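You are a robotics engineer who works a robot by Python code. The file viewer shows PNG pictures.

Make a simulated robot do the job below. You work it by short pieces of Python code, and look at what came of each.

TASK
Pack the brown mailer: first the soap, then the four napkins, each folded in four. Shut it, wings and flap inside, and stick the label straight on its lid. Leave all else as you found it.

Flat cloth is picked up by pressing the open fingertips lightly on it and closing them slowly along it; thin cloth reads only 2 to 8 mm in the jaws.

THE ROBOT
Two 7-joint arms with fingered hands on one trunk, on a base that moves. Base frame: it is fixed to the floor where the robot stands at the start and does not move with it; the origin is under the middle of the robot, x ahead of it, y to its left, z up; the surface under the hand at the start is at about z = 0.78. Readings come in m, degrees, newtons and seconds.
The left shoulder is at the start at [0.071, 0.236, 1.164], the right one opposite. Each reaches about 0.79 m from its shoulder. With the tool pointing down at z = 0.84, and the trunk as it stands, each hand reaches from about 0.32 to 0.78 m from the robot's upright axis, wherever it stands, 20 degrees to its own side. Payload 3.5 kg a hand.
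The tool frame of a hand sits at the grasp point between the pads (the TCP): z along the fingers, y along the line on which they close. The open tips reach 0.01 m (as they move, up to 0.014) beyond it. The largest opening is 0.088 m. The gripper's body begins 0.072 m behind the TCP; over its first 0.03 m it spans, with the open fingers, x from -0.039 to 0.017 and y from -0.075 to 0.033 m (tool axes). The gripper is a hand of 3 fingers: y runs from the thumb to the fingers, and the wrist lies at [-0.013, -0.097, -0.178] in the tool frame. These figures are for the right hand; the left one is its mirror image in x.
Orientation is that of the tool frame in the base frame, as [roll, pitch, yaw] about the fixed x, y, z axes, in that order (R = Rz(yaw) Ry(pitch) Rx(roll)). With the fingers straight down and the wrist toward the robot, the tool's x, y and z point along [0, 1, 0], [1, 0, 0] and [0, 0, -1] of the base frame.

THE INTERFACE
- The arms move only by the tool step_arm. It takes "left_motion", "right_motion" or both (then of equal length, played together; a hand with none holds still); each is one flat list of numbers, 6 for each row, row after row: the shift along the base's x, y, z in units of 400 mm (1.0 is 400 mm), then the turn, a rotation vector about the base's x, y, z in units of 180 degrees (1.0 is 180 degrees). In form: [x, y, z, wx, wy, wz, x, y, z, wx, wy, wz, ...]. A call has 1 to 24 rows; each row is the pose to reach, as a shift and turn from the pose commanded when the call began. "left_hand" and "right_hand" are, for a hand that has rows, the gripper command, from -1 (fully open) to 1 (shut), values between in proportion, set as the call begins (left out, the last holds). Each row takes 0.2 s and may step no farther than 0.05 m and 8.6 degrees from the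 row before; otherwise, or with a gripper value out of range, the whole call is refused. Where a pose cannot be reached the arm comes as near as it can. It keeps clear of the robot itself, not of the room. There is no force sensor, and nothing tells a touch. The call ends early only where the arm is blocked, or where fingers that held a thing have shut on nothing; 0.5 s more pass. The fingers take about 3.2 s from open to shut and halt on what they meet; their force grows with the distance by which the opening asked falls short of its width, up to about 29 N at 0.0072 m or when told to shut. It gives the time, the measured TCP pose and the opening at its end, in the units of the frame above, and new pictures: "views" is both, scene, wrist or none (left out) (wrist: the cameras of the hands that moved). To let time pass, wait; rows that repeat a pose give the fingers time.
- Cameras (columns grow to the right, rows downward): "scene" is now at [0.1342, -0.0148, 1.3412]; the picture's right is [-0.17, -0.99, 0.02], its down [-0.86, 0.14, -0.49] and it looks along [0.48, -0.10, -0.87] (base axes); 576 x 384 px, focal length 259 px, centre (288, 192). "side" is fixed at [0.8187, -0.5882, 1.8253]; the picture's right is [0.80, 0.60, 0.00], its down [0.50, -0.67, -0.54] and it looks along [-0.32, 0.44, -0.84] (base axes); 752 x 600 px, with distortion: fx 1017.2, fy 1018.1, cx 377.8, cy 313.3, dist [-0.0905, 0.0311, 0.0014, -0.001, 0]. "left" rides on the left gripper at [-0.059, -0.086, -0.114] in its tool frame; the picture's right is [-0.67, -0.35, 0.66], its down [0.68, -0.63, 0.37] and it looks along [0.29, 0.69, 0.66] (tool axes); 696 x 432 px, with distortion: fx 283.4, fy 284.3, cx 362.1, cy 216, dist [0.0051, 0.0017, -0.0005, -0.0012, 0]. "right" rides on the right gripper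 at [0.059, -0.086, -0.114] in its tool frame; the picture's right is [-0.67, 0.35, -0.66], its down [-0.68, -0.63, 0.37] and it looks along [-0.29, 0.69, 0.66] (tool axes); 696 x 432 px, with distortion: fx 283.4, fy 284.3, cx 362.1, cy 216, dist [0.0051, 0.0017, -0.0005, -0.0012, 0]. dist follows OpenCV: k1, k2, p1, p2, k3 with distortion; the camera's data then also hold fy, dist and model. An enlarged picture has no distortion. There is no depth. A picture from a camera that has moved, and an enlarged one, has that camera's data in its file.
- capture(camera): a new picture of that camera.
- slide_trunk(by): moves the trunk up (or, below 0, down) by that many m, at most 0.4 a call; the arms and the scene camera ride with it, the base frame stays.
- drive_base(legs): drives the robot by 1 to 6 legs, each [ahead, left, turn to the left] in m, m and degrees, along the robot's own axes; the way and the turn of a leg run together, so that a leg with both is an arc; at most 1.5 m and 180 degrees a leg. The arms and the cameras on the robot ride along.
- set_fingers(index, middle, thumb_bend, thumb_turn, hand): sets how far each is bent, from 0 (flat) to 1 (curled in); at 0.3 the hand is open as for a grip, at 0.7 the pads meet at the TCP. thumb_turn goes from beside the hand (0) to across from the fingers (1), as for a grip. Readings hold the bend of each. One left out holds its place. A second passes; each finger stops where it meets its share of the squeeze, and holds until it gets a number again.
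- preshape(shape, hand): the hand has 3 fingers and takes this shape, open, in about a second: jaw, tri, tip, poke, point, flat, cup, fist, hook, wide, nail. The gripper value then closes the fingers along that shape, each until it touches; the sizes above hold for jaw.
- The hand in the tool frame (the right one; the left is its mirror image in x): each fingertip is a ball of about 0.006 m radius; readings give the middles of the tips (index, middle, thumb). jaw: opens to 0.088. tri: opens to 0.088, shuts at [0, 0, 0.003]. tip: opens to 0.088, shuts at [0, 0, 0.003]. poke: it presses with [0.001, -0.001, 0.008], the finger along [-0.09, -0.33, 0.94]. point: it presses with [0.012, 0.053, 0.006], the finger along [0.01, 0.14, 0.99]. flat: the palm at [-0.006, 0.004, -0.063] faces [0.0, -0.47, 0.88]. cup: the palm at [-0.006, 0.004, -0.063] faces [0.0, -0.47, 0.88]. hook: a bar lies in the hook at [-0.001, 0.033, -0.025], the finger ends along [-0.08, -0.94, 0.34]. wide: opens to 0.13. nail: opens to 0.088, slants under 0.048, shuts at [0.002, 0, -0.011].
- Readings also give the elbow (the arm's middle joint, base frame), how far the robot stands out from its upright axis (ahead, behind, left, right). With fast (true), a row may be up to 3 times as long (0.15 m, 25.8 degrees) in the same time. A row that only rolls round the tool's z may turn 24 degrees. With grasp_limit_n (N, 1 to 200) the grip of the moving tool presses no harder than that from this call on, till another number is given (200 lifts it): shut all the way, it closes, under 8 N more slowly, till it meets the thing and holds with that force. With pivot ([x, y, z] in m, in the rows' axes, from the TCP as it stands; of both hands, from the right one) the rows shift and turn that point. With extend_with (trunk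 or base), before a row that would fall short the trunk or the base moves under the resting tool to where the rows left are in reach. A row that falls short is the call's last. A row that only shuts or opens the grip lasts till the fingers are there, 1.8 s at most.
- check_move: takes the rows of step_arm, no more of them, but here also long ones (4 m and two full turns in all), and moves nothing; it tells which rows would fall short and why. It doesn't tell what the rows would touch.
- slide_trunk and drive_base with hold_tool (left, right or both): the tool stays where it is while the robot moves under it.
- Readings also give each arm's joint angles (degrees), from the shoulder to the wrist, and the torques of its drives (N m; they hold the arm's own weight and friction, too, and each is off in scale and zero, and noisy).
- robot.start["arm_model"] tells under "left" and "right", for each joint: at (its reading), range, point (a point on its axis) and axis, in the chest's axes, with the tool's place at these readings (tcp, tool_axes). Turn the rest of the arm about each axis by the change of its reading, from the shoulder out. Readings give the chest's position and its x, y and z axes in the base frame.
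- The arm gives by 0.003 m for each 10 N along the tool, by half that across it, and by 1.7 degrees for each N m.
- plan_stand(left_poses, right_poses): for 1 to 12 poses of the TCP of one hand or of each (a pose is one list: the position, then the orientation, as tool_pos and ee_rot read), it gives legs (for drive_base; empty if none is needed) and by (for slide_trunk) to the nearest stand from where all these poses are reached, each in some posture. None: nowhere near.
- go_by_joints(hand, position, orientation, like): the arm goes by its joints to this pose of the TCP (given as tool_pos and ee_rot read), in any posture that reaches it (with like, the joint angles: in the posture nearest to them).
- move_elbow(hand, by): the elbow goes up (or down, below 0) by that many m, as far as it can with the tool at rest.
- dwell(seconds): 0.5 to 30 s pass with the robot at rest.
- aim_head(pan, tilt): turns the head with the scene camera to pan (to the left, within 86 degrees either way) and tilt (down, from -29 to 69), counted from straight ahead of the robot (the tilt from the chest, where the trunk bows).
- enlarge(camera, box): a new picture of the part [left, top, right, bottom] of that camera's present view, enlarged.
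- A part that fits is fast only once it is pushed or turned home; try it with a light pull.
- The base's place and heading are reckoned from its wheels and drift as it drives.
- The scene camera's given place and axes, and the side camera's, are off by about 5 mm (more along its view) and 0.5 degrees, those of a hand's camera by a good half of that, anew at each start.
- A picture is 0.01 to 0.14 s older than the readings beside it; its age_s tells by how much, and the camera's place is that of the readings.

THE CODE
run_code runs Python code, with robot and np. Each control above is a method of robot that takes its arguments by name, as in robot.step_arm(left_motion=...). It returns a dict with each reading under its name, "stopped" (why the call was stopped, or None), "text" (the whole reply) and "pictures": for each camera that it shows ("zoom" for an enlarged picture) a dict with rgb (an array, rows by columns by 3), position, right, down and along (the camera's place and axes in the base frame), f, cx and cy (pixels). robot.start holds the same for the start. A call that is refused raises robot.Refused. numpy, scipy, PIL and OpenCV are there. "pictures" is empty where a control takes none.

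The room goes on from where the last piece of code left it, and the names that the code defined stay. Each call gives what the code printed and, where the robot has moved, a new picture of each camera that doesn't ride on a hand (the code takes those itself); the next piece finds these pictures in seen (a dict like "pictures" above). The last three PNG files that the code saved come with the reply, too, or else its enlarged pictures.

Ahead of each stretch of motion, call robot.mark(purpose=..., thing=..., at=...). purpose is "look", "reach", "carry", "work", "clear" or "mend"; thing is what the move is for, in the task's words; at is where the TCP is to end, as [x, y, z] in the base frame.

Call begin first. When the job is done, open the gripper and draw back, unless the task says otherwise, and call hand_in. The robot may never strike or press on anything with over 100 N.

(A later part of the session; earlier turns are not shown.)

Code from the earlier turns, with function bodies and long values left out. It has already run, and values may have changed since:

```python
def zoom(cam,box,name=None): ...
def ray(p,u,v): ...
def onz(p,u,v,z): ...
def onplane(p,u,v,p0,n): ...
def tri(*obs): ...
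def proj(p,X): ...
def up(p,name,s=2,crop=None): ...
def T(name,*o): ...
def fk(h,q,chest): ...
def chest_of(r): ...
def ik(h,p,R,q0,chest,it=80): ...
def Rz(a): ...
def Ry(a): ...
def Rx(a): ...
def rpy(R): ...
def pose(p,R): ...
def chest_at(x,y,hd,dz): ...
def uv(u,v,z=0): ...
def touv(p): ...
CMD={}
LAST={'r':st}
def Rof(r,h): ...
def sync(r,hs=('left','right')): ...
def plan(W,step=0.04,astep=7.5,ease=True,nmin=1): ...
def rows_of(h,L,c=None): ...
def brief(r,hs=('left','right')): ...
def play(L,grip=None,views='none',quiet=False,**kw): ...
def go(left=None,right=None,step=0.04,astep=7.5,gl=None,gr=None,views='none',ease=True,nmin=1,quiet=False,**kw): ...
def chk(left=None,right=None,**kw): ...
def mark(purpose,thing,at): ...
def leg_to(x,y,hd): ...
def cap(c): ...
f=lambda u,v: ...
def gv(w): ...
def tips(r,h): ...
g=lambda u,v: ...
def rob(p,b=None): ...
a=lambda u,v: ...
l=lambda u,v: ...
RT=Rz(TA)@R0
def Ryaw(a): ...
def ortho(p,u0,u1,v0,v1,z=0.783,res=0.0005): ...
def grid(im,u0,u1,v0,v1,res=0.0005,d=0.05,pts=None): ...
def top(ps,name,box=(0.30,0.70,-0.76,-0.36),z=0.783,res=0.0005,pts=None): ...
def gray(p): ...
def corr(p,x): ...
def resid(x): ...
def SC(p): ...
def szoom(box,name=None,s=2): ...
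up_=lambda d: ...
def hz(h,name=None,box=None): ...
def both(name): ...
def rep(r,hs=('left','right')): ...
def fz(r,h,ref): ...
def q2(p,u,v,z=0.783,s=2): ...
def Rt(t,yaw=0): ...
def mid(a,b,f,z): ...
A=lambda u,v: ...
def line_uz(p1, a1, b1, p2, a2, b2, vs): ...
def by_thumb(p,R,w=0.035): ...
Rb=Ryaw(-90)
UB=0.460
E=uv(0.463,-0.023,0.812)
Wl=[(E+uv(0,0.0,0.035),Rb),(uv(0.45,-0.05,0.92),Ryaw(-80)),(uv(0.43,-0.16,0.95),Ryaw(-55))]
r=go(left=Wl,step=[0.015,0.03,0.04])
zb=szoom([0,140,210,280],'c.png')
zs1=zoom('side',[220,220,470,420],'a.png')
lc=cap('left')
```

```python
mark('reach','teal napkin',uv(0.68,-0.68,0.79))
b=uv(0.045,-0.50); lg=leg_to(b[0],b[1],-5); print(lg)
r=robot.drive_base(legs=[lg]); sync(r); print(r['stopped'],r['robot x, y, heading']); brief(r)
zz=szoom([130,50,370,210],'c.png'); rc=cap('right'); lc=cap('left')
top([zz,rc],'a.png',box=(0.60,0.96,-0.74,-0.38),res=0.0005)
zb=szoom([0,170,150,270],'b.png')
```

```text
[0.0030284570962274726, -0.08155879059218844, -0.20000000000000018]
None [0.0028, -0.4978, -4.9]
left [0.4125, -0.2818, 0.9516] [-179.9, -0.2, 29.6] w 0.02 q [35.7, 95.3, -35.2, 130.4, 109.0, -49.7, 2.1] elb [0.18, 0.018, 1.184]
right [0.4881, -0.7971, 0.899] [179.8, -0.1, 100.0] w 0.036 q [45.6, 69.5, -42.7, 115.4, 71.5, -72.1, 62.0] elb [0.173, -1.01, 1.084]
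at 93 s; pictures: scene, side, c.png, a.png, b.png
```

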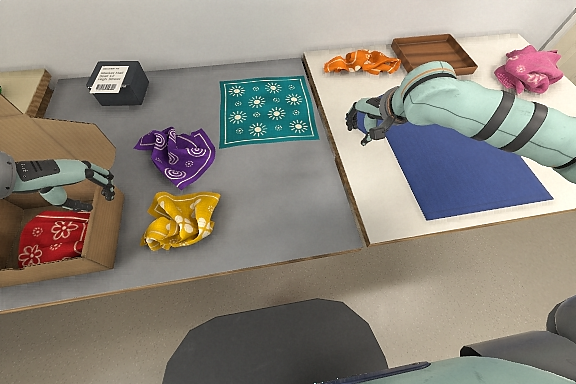

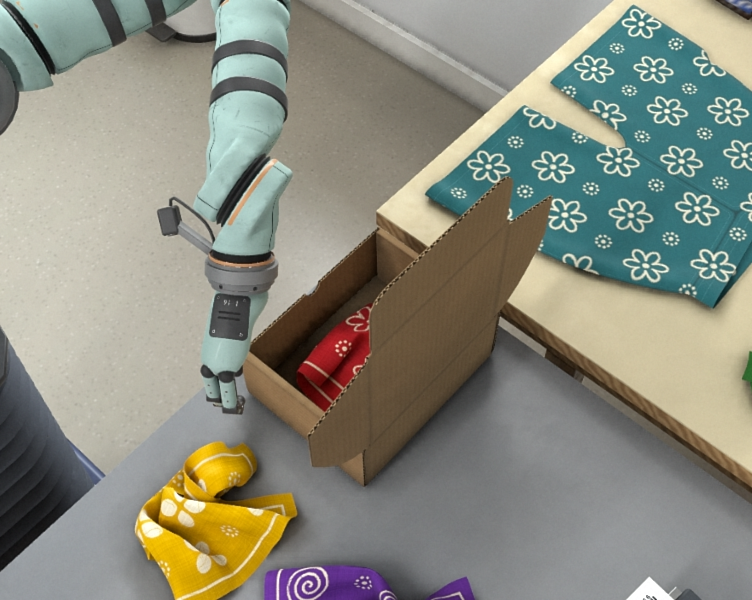

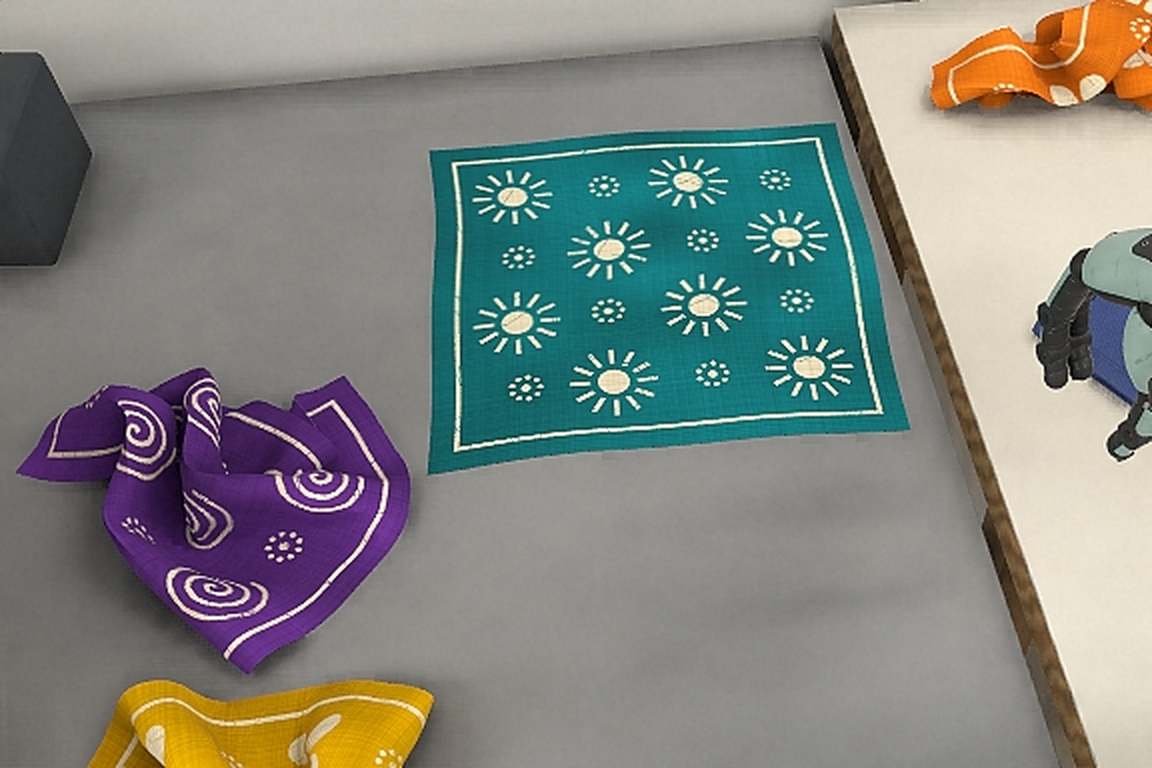

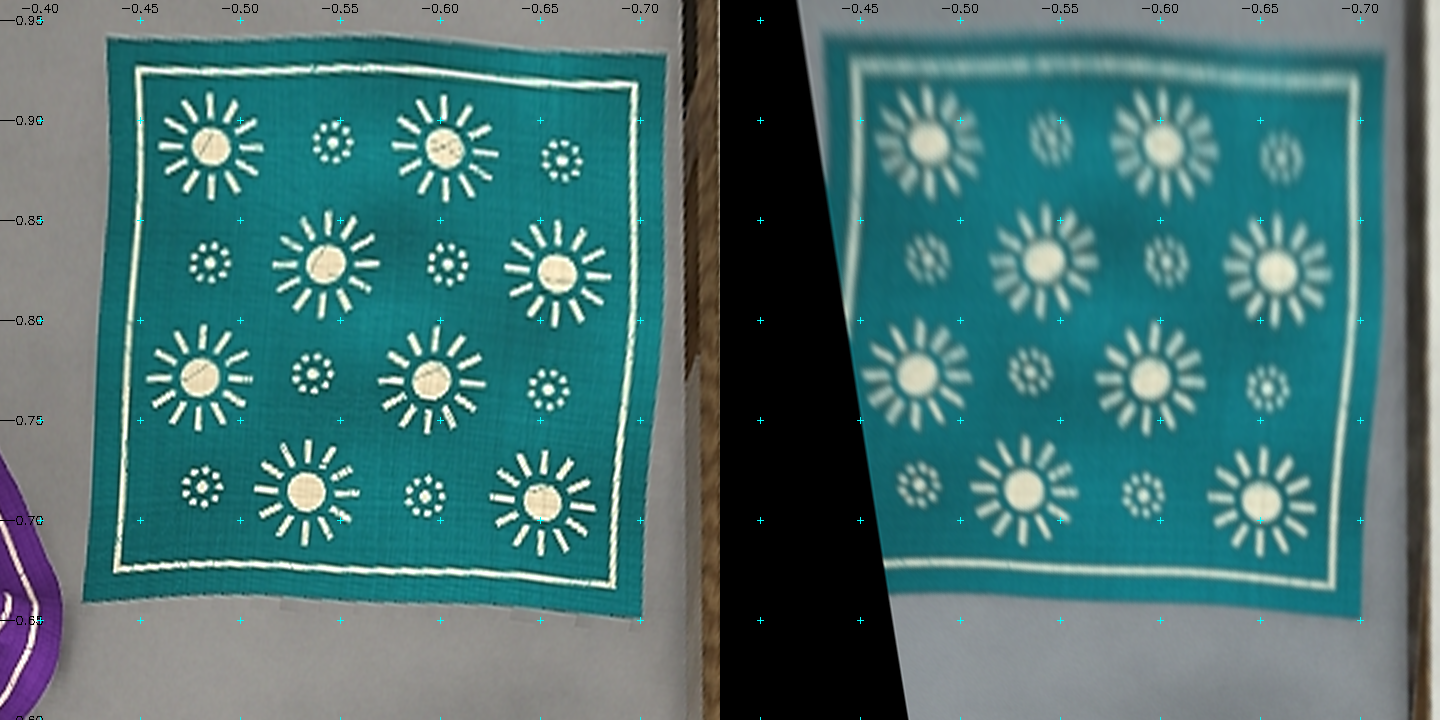

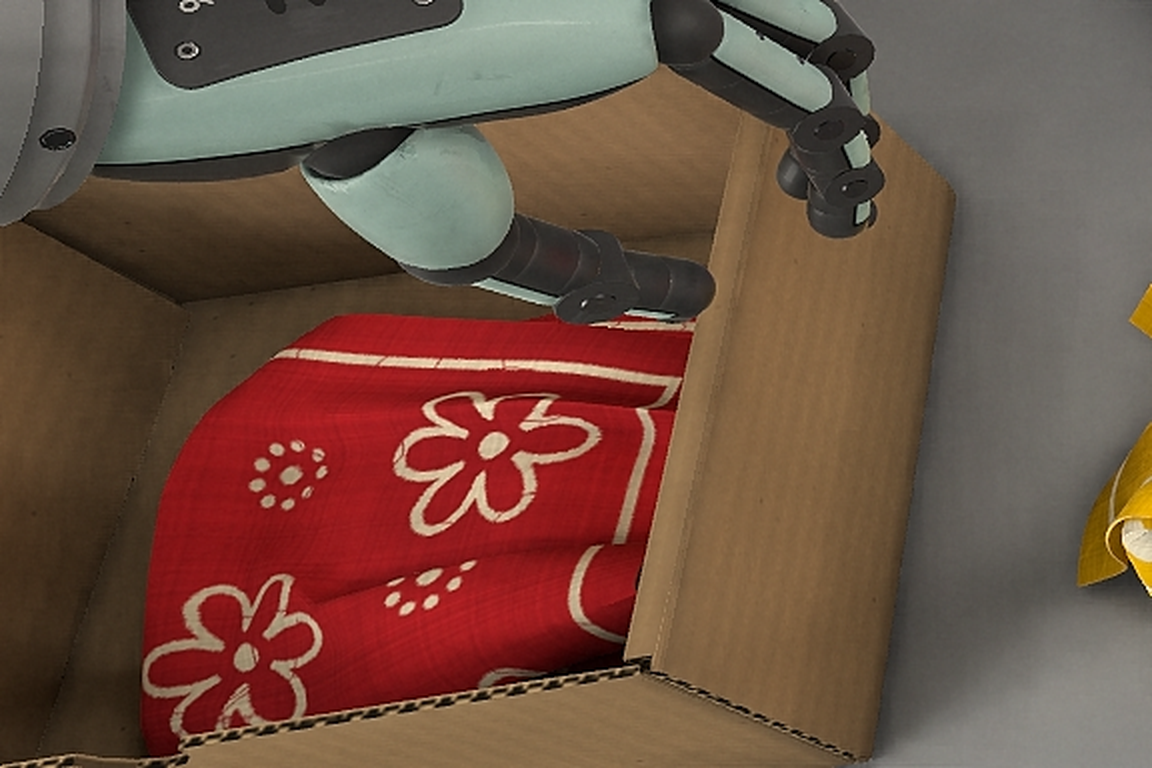

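```python
W0=0.032
gL=uv(0.6895,-0.4405,0.788); gR=uv(0.6825,-0.683,0.788); Rg=Ryaw(-2)
Wl=[(uv(0.51,-0.40,0.92),Ryaw(-25)),(gL+uv(-0.02,0,0.06),Rg),(gL+up_(0.014),Rg)]
Wr=[(uv(0.60,-0.72,0.885),Ryaw(8)),(gR+uv(-0.02,0,0.06),Rg),(gR+up_(0.014),Rg)]
c=chk(left=Wl,right=Wr,step=[0.045,0.04,0.022])
c2=chk(left=Wl+[(gL,Rg)],right=Wr+[(gR,Rg)],step=[0.045,0.04,0.022,0.01])
if 'fall short' not in c2['text']:
    r=go(left=Wl,right=Wr,step=[0.045,0.04,0.022],gl=gv(W0),gr=gv(W0)); rep(r); rH=r
    ha,hb=both('a.png'); print(touv(onz(ha,0,0,0.783)))
    top([cap('left'),cap('right')],'b.png',box=(0.62,0.76,-0.74,-0.38),res=0.0005)
```

```text
13 rows; ['every row is in reach']
14 rows; ['every row is in reach']
left [0.649, -0.4966, 0.8017] [179.9, -0.1, 83.0] w 0.031 q [66.9, 23.0, -60.0, 63.1, 51.2, -71.0, 76.4] elb [0.363, -0.258, 1.026]
right [0.6206, -0.7381, 0.8024] [-180.0, 0.2, 83.1] w 0.0299 q [57.4, 37.6, -52.0, 74.8, 52.5, -71.4, 71.5] elb [0.275, -0.886, 1.016]
left uv [ 0.6898 -0.4381  0.8017] w 0.031 tips [[0.7115, -0.4449, 0.7975], [0.7123, -0.43, 0.7985], [0.6674, -0.4379, 0.8003]] tq [14.15, 2.97, 5.09, 2.49, -0.24, 0.26, -0.06]
right uv [ 0.6826 -0.6812  0.8024] w 0.0299 tips [[0.7041, -0.6766, 0.798], [0.704, -0.6908, 0.7982], [0.6593, -0.6798, 0.7993]] tq [14.58, 3.81, 4.98, 2.6, -0.25, 0.27, 0.01]
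[ 1.2007 -0.1869  0.783 ]
at 96 s; pictures: scene, side, a.png, b.png
```

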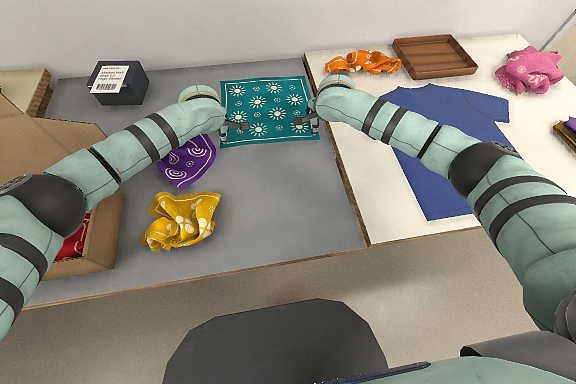

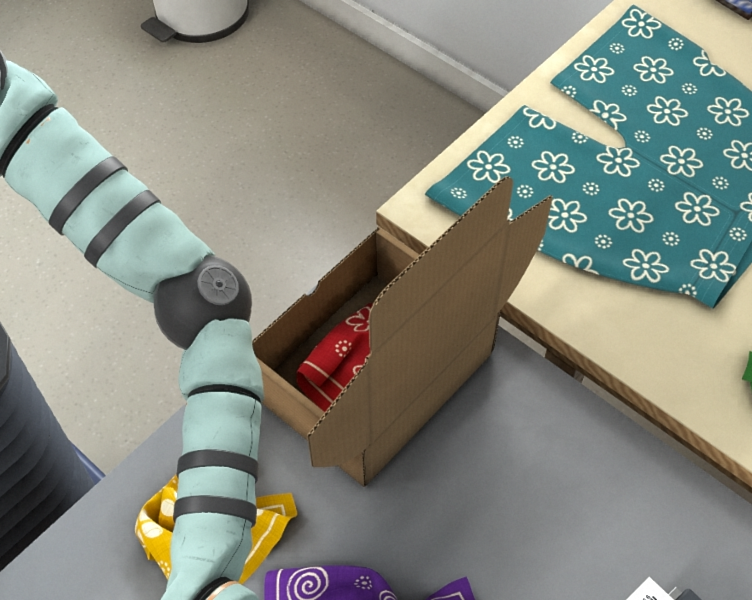

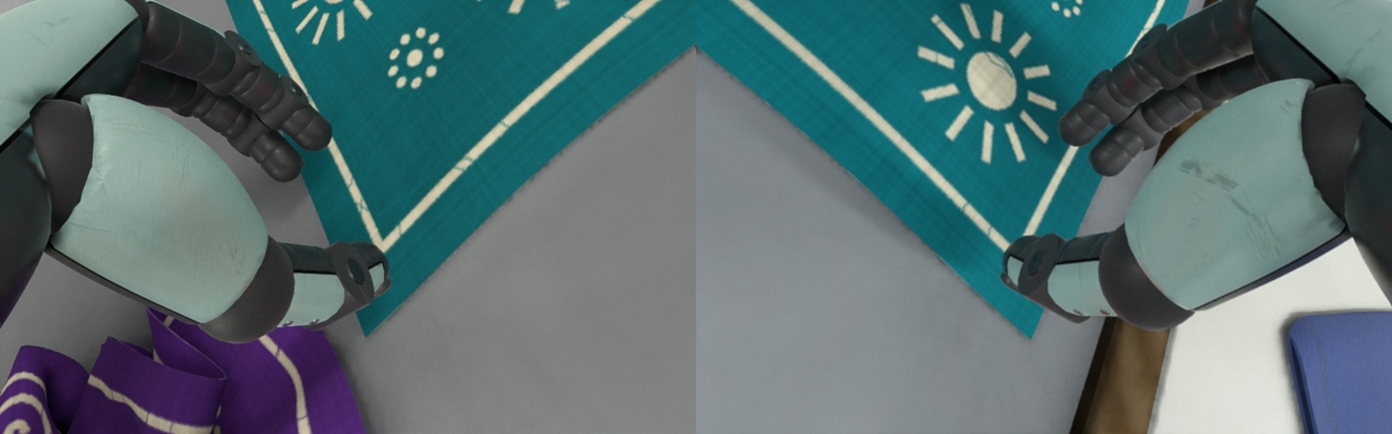

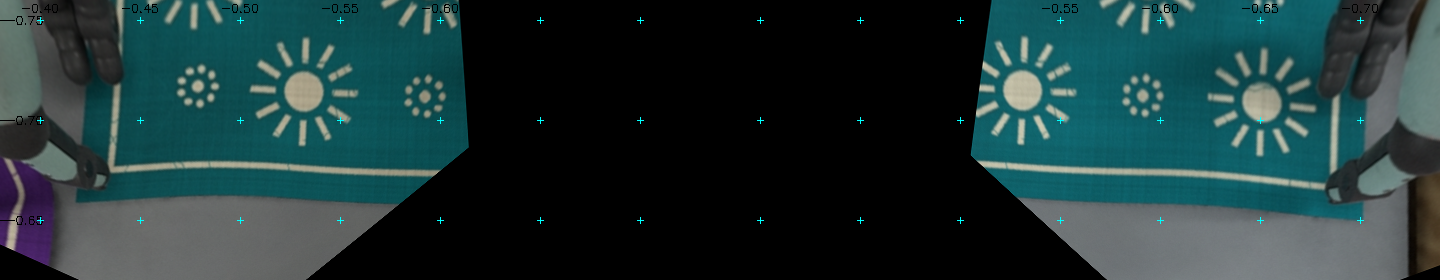

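```python
sync(LAST['r'])
gL=uv(0.6895,-0.4390,0.788); gR=uv(0.6825,-0.6825,0.788)
r=go(left=[(gL,Rg)],right=[(gR,Rg)],step=0.008,quiet=True); rep(r); print(fz(r,'left',rH),fz(r,'right',rH))
mark('work','teal napkin',uv(0.57,-0.69,0.80))
r=go(left=[(gL,Rg)],right=[(gR,Rg)],gl=1,gr=1,grasp_limit_n=7,quiet=True); rep(r); print(fz(r,'left',rH),fz(r,'right',rH))
ha,hb=both('a.png'); zz=szoom([180,60,360,180],'c.png')
```

```text
left uv [ 0.6893 -0.4388  0.79  ] w 0.0319 tips [[0.7114, -0.4446, 0.7864], [0.7113, -0.4307, 0.787], [0.6669, -0.4385, 0.7885]] tq [11.36, 0.98, 3.28, 1.61, 0.44, 0.02, -0.09]
right uv [ 0.6821 -0.6818  0.7903] w 0.0307 tips [[0.7037, -0.6773, 0.786], [0.7044, -0.6915, 0.7879], [0.6595, -0.6814, 0.7869]] tq [12.1, 3.91, 3.72, 1.57, 0.06, -0.19, -0.06]
[-2.   2.7  7.4] [0.7 1.  3.7]
left uv [ 0.6891 -0.4398  0.7902] w 0.0 tips [[0.689, -0.4449, 0.7878], [0.6914, -0.4291, 0.7879], [0.6824, -0.4391, 0.7875]] tq [11.15, 2.66, 3.3, 1.15, 0.06, -0.35, -0.06]
right uv [ 0.6819 -0.6816  0.7904] w 0.0 tips [[0.6844, -0.6769, 0.7867], [0.6846, -0.6908, 0.7872], [0.6726, -0.681, 0.7877]] tq [11.39, 4.72, 3.51, 1.54, -0.2, -0.17, -0.04]
[-0.7 -0.1  6. ] [2.6 2.3 3.2]
at 100 s; pictures: scene, side, a.png, c.png
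```

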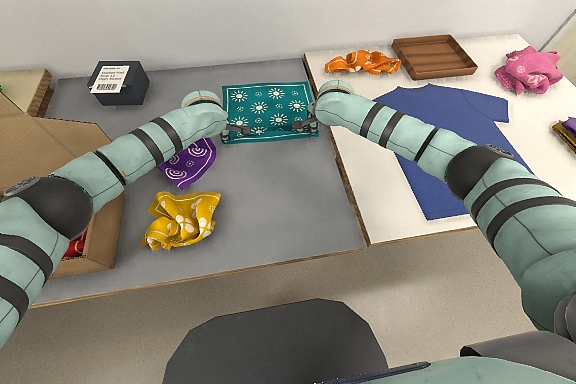

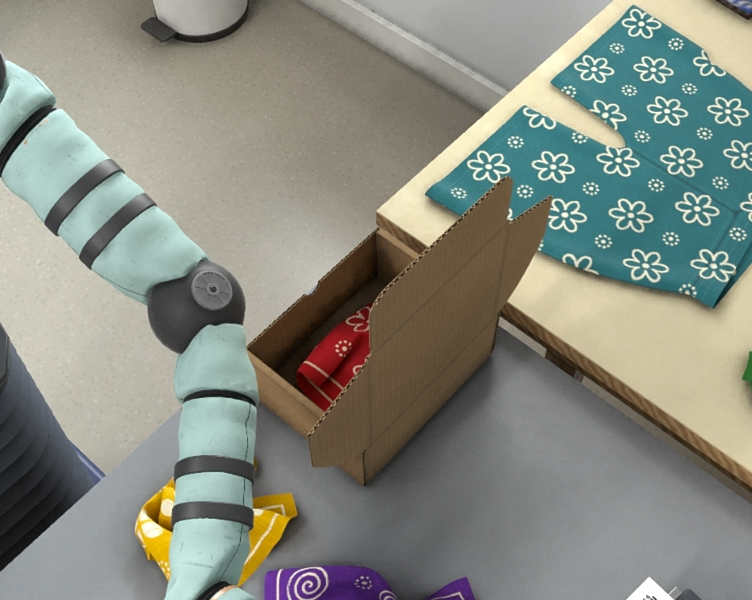

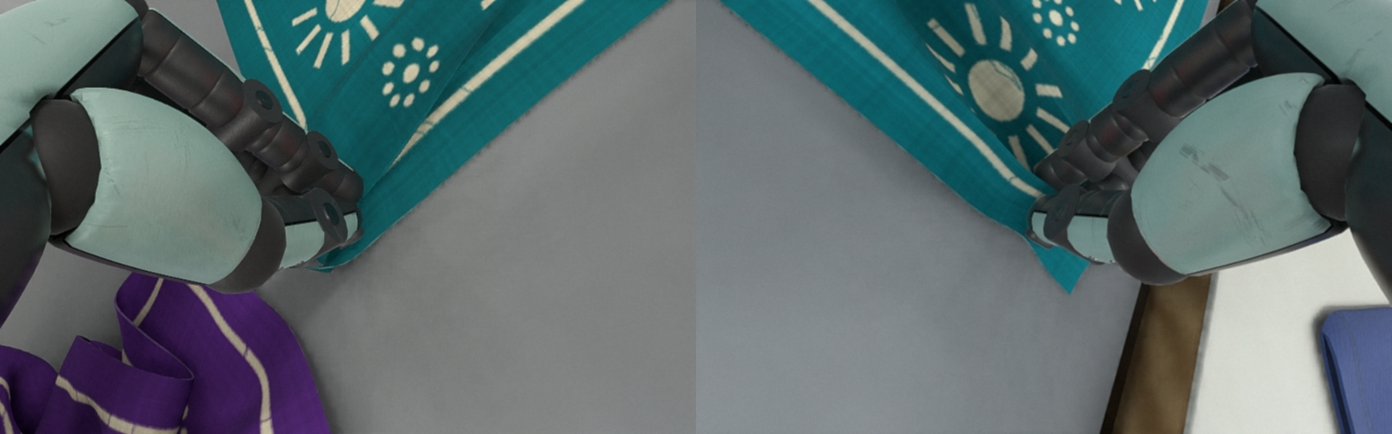

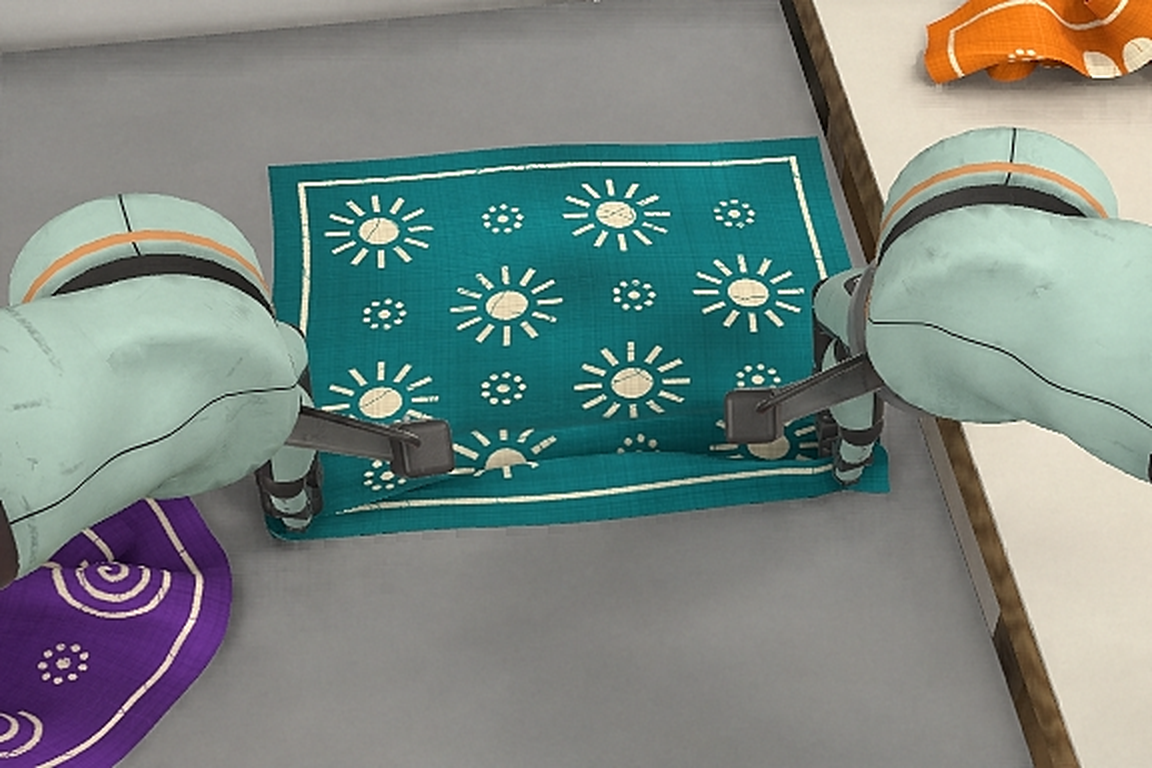

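```python
r=go(left=[(gL+uv(-0.003,0,0.014),Rg),(gL+uv(-0.02,-0.002,0.024),Rg)],right=[(gR+uv(-0.003,0,0.014),Rg),(gR+uv(-0.02,-0.002,0.024),Rg)],step=[0.008,0.012],gl=1,gr=1,grasp_limit_n=15,quiet=True); rep(r)
ha,hb=both('a.png'); zz=szoom([180,60,360,180],'c.png')
```

```text
left uv [ 0.6692 -0.441   0.8112] w 0.0 tips [[0.6698, -0.4467, 0.8084], [0.6702, -0.4322, 0.8085], [0.6665, -0.4398, 0.81]] tq [14.78, 2.38, 5.73, 2.37, -0.16, 0.13, -0.04]
right uv [ 0.6625 -0.6845  0.8123] w 0.0 tips [[0.6649, -0.6799, 0.8086], [0.6644, -0.6935, 0.8093], [0.6542, -0.685, 0.8092]] tq [14.15, 3.9, 5.15, 2.61, -0.11, 0.2, 0.01]
at 102 s; pictures: scene, side, a.png, c.png
```

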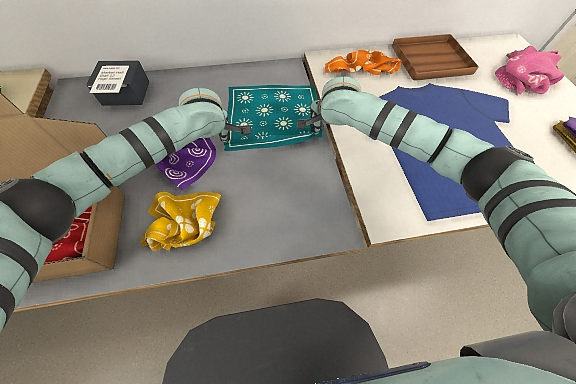

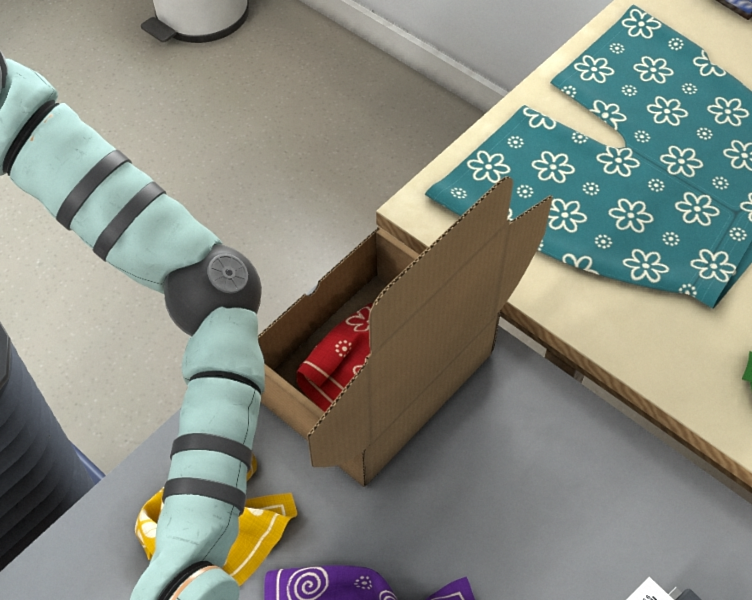

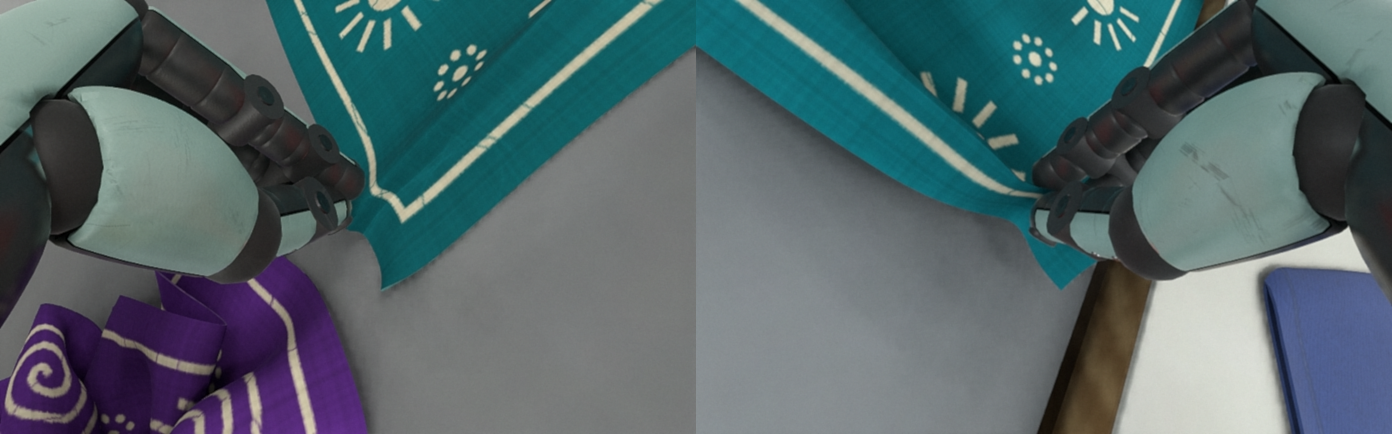

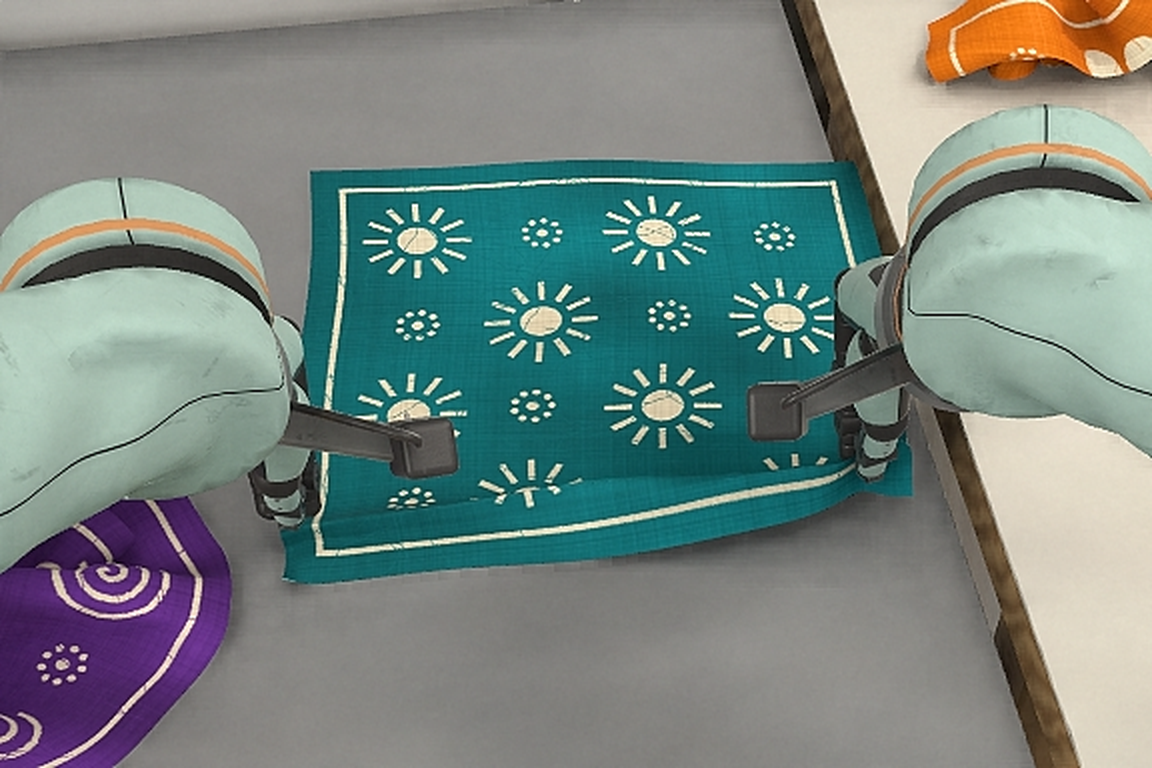

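```python
print(touv(onz(ha,381,290,0.783)),q2(zz,285,582),q2(zz,330,582),q2(zz,310,171),q2(zz,852,162))
top([cap('left'),zz],'b.png',box=(0.62,0.76,-0.56,-0.38),res=0.0003)
```

```text
[ 0.65  -0.427  0.783] [ 0.6496 -0.4338  0.783 ] [ 0.6468 -0.4524  0.783 ] [ 0.9096 -0.459   0.783 ] [ 0.8799 -0.7308  0.783 ]
at 102 s; pictures: b.png
```

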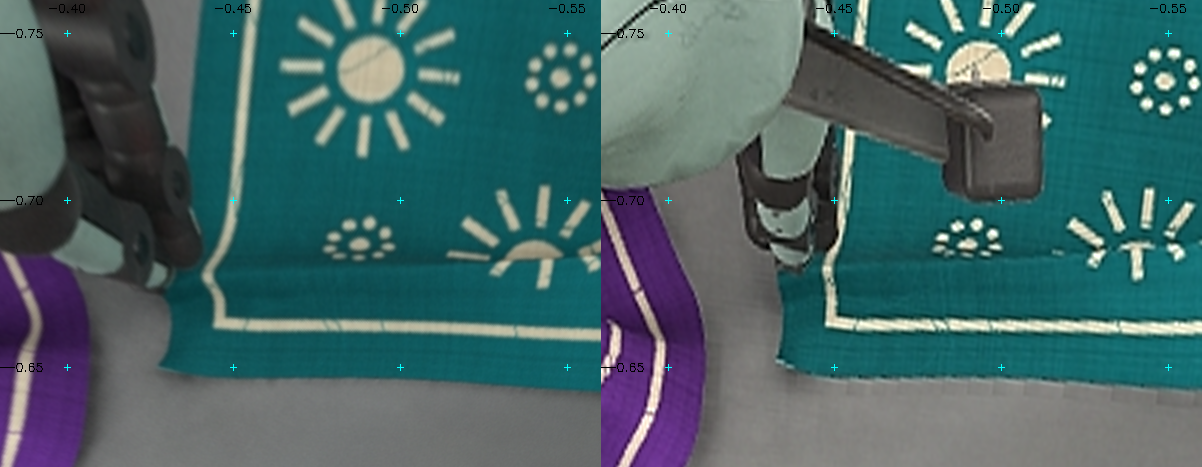

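```python
RL=Rt(-1,-3)
gL=uv(0.647+0.007+0.024,-0.4535,0.7872)
mark('mend','teal napkin',gL)
r=go(left=[(gL+up_(0.018),RL),(gL,RL)],step=[0.004,0.008],gl=gv(0.035),quiet=True); rep(r,['left']); print(fz(r,'left',rH))
r=go(left=[(gL,RL)],gl=1,grasp_limit_n=7,quiet=True); rep(r,['left']); print(fz(r,'left',rH))
ha,hb=both('a.png'); zz=szoom([180,60,360,180],'c.png')
```

```text
left uv [ 0.6778 -0.4537  0.7905] w 0.0342 tips [[0.702, -0.4599, 0.7866], [0.7024, -0.4447, 0.7867], [0.6544, -0.4519, 0.7874]] tq [10.49, 1.04, 3.42, 1.33, 0.31, -0.07, -0.09]
[-2.6  2.8  9. ]
left uv [ 0.6778 -0.4543  0.7906] w 0.0 tips [[0.6778, -0.4608, 0.7873], [0.6775, -0.4446, 0.7865], [0.6667, -0.4525, 0.7875]] tq [10.14, 2.33, 3.13, 1.31, -0.05, -0.11, -0.02]
[-0.8  0.5  7.8]
at 106 s; pictures: scene, side, a.png, c.png
```

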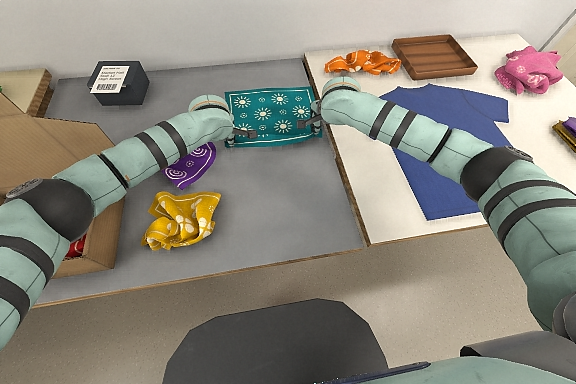

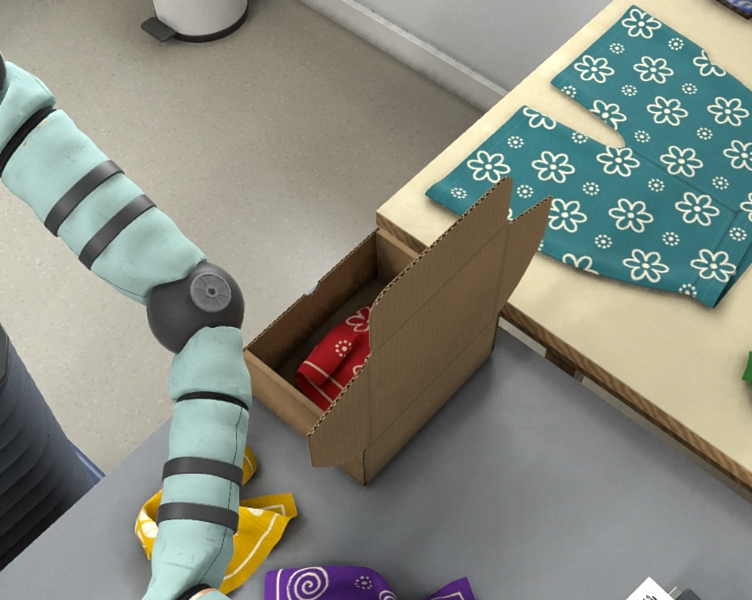

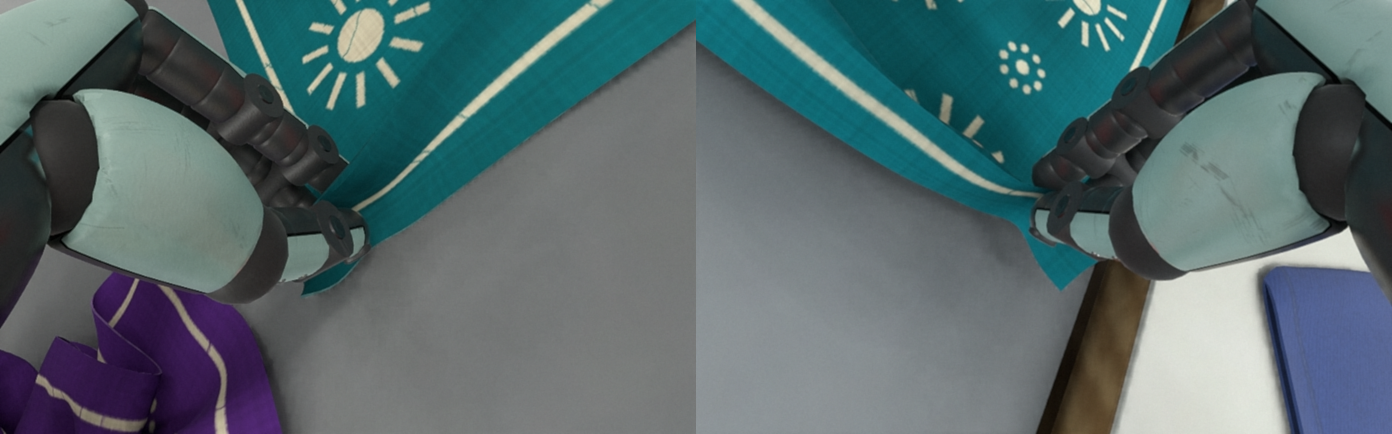

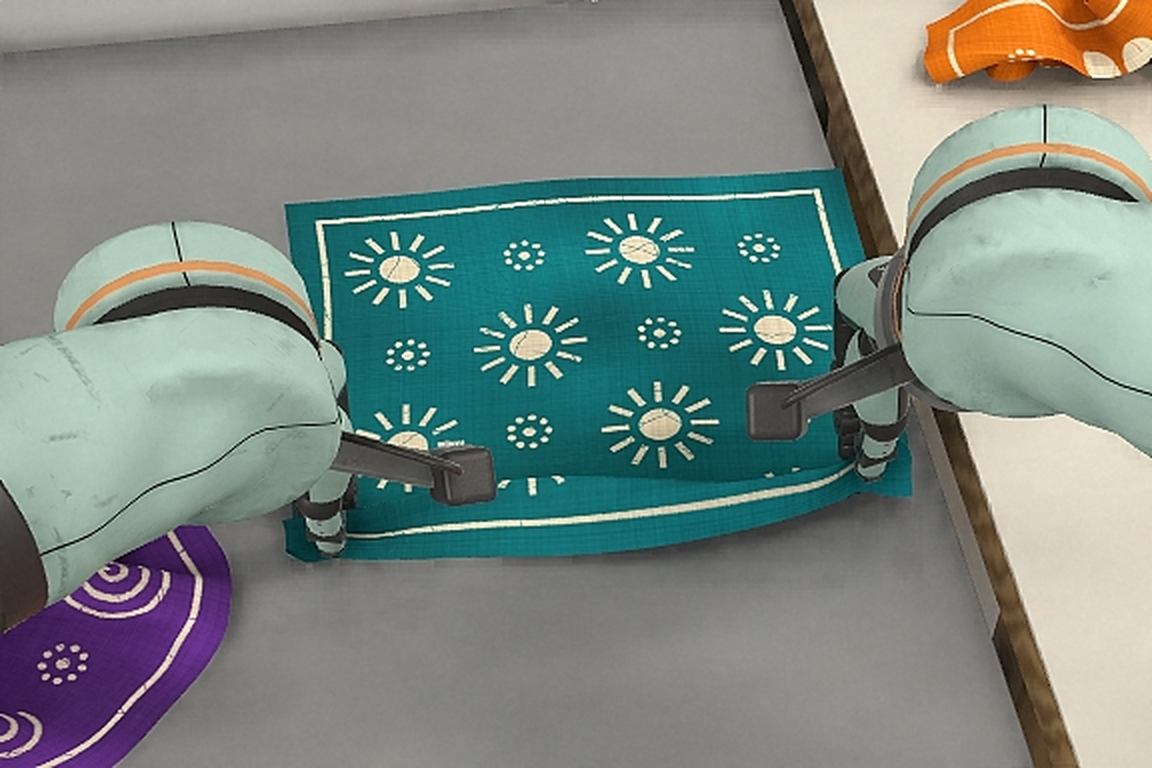

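```python
print(q2(zz,286,204),q2(zz,840,168))
mark('work','teal napkin',uv(0.39,-0.688,0.80))
pL,pR=CMD['left'][0],CMD['right'][0]
Wl=[(uv(0.672,-0.454,0.805),RT),(uv(0.62,-0.455,0.808),RT),(uv(0.405,-0.453,0.803),RT)]
Wr=[(uv(0.658,-0.688,0.809),RT),(uv(0.607,-0.690,0.808),RT),(uv(0.392,-0.688,0.803),RT)]
c=chk(left=Wl,right=Wr,step=[0.01,0.02,0.03])
if 'fall short' not in c['text']:
    r=go(left=Wl,right=Wr,step=[0.01,0.02,0.03],gl=1,gr=1,grasp_limit_n=15); rep(r)
    ha,hb=both('a.png'); zz=szoom([200,130,380,260],'c.png'); top([zz],'b.png')
```

```text
[ 0.8872 -0.4461  0.783 ] [ 0.8766 -0.7245  0.783 ]
13 rows; ['every row is in reach']
left [0.3633, -0.4868, 0.8027] [-179.8, 0.2, 85.1] w 0.0 q [39.9, 29.3, -66.2, 126.4, 49.4, -126.9, 125.5] elb [0.268, -0.182, 0.928]
right [0.3306, -0.7197, 0.8037] [-180.0, 0.1, 85.0] w 0.0 q [24.5, 57.6, -54.0, 139.9, 40.3, -101.6, 107.3] elb [0.115, -0.986, 0.985]
left uv [ 0.4043 -0.4533  0.8027] w 0.0 tips [[0.4046, -0.4598, 0.7994], [0.4039, -0.4456, 0.799], [0.3937, -0.454, 0.7998]] tq [7.11, -0.17, 4.61, 3.72, -0.3, -0.16, -0.03]
right uv [ 0.3921 -0.6881  0.8037] w 0.0 tips [[0.3944, -0.6835, 0.8], [0.3943, -0.6972, 0.8007], [0.3838, -0.689, 0.8006]] tq [6.3, 4.26, 3.67, 3.81, -0.21, -0.09, 0.05]
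at 109 s; pictures: scene, side, a.png, c.png, b.png
```

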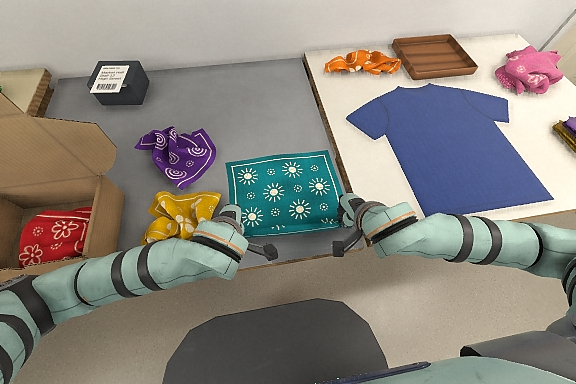

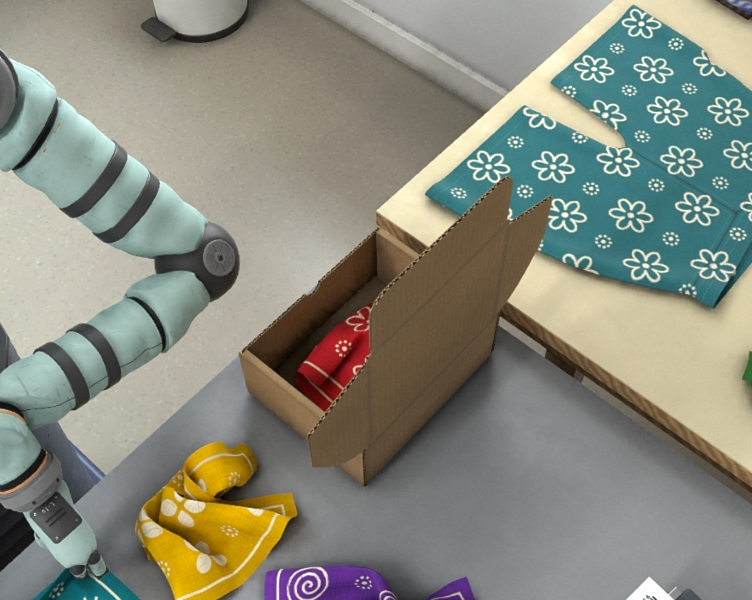

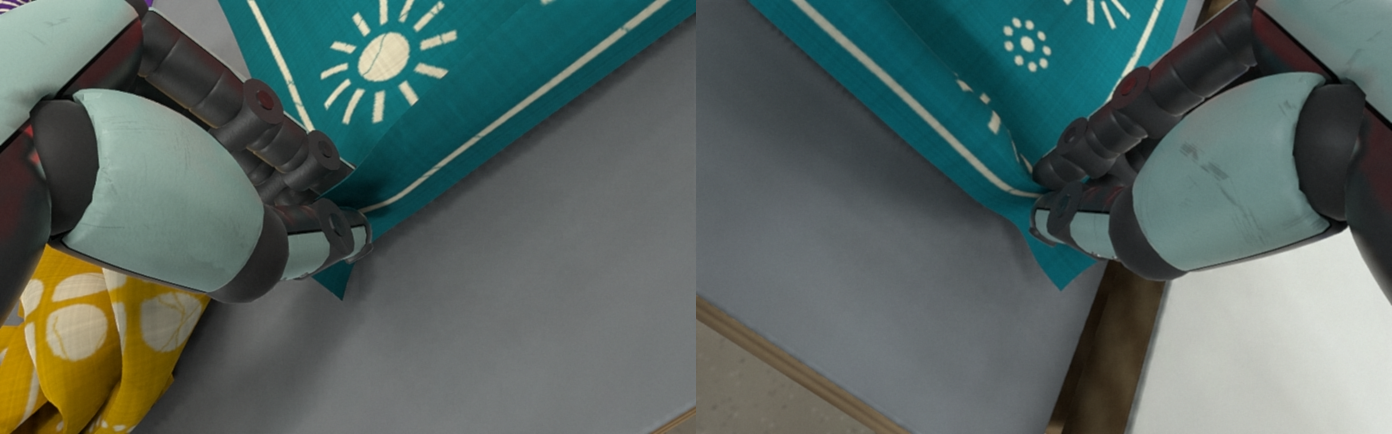

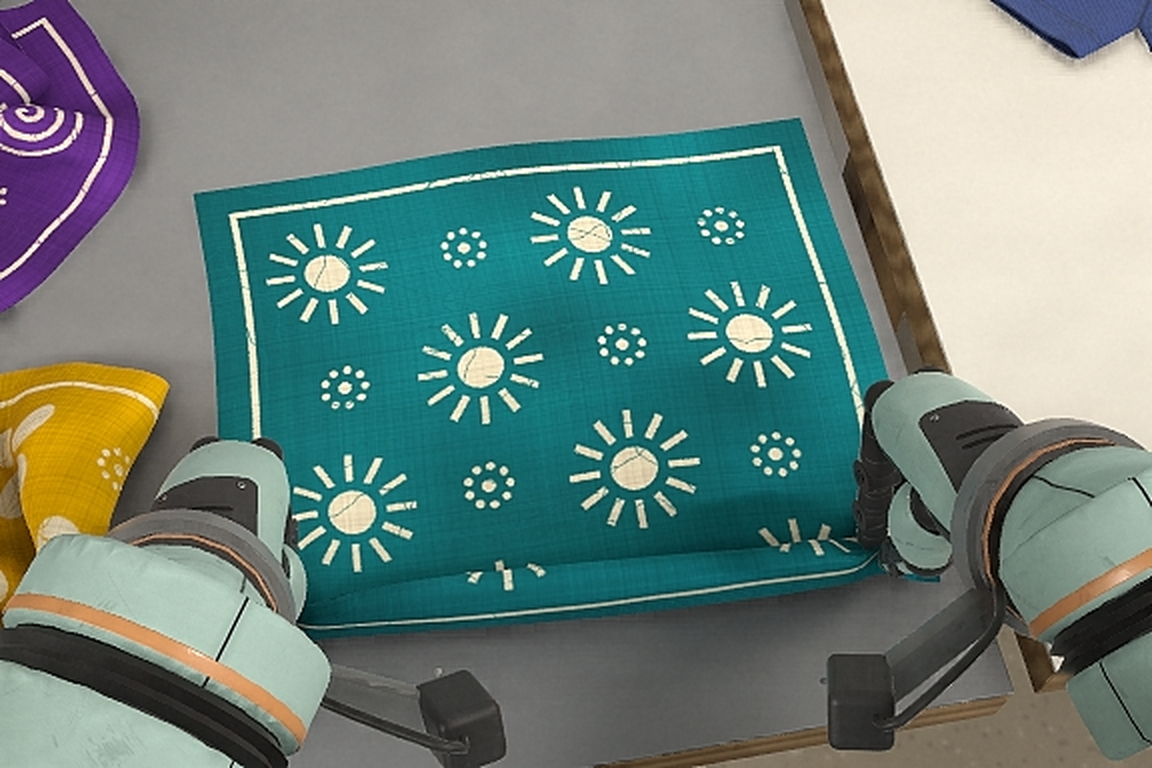

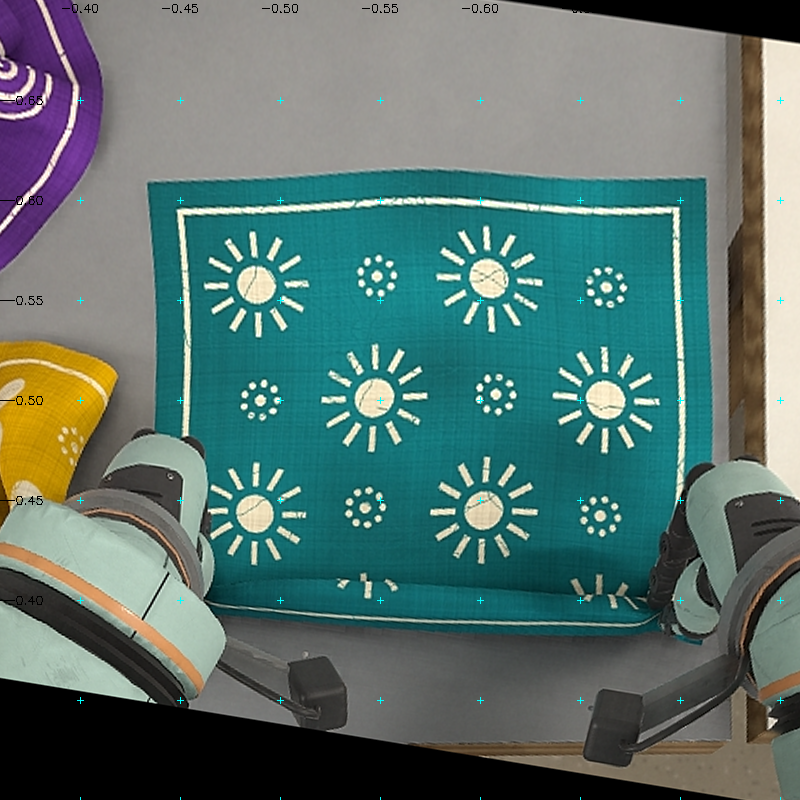

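```python
FL=np.array([0.609,-0.434]);FR=np.array([0.611,-0.713])
eL=uv(FL[0]-0.069,-0.4515,0.802); eR=uv(FR[0]-0.058,-0.6875,0.802)
pL,pR=CMD['left'][0],CMD['right'][0]
Wl=[(mid(pL,eL,0.2,0.836),Rt(2)),(mid(pL,eL,0.48,0.853),Rt(7)),(mid(pL,eL,0.78,0.832),Rt(12)),(eL,Rt(15))]
Wr=[(mid(pR,eR,0.2,0.840),Rt(2)),(mid(pR,eR,0.48,0.862),Rt(7)),(mid(pR,eR,0.78,0.837),Rt(12)),(eR,Rt(15))]
mark('work','teal napkin',eR)
c=chk(left=Wl,right=Wr,step=[0.02,0.022,0.022,0.016])
if 'fall short' not in c['text']:
    r=go(left=Wl,right=Wr,step=[0.02,0.022,0.022,0.016]); rep(r)
    ha,hb=both('a.png'); zz=szoom([200,120,380,250],'c.png'); top([zz],'b.png',z=0.786)
```

```text
12 rows; ['every row is in reach']
left [0.498, -0.4969, 0.8018] [-165.2, 0.3, 85.2] w 0.0 q [52.3, 24.9, -50.6, 93.9, 65.5, -108.6, 96.8] elb [0.322, -0.222, 0.97]
right [0.4907, -0.7325, 0.8024] [-165.3, -0.1, 85.1] w 0.0 q [47.2, 46.6, -47.7, 100.3, 70.3, -94.2, 82.1] elb [0.226, -0.935, 1.004]
left uv [ 0.5394 -0.4516  0.8018] w 0.0 tips [[0.5375, -0.4576, 0.7986], [0.5381, -0.4439, 0.7983], [0.5284, -0.4523, 0.8017]] tq [12.41, 0.82, 5.16, 3.32, -0.11, -0.05, -0.09]
right uv [ 0.5527 -0.6869  0.8024] w 0.0 tips [[0.554, -0.6822, 0.7982], [0.5541, -0.6959, 0.7989], [0.5439, -0.6878, 0.8015]] tq [11.21, 4.36, 5.11, 2.67, -0.18, 0.11, -0.01]
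at 112 s; pictures: scene, side, a.png, c.png, b.png
```

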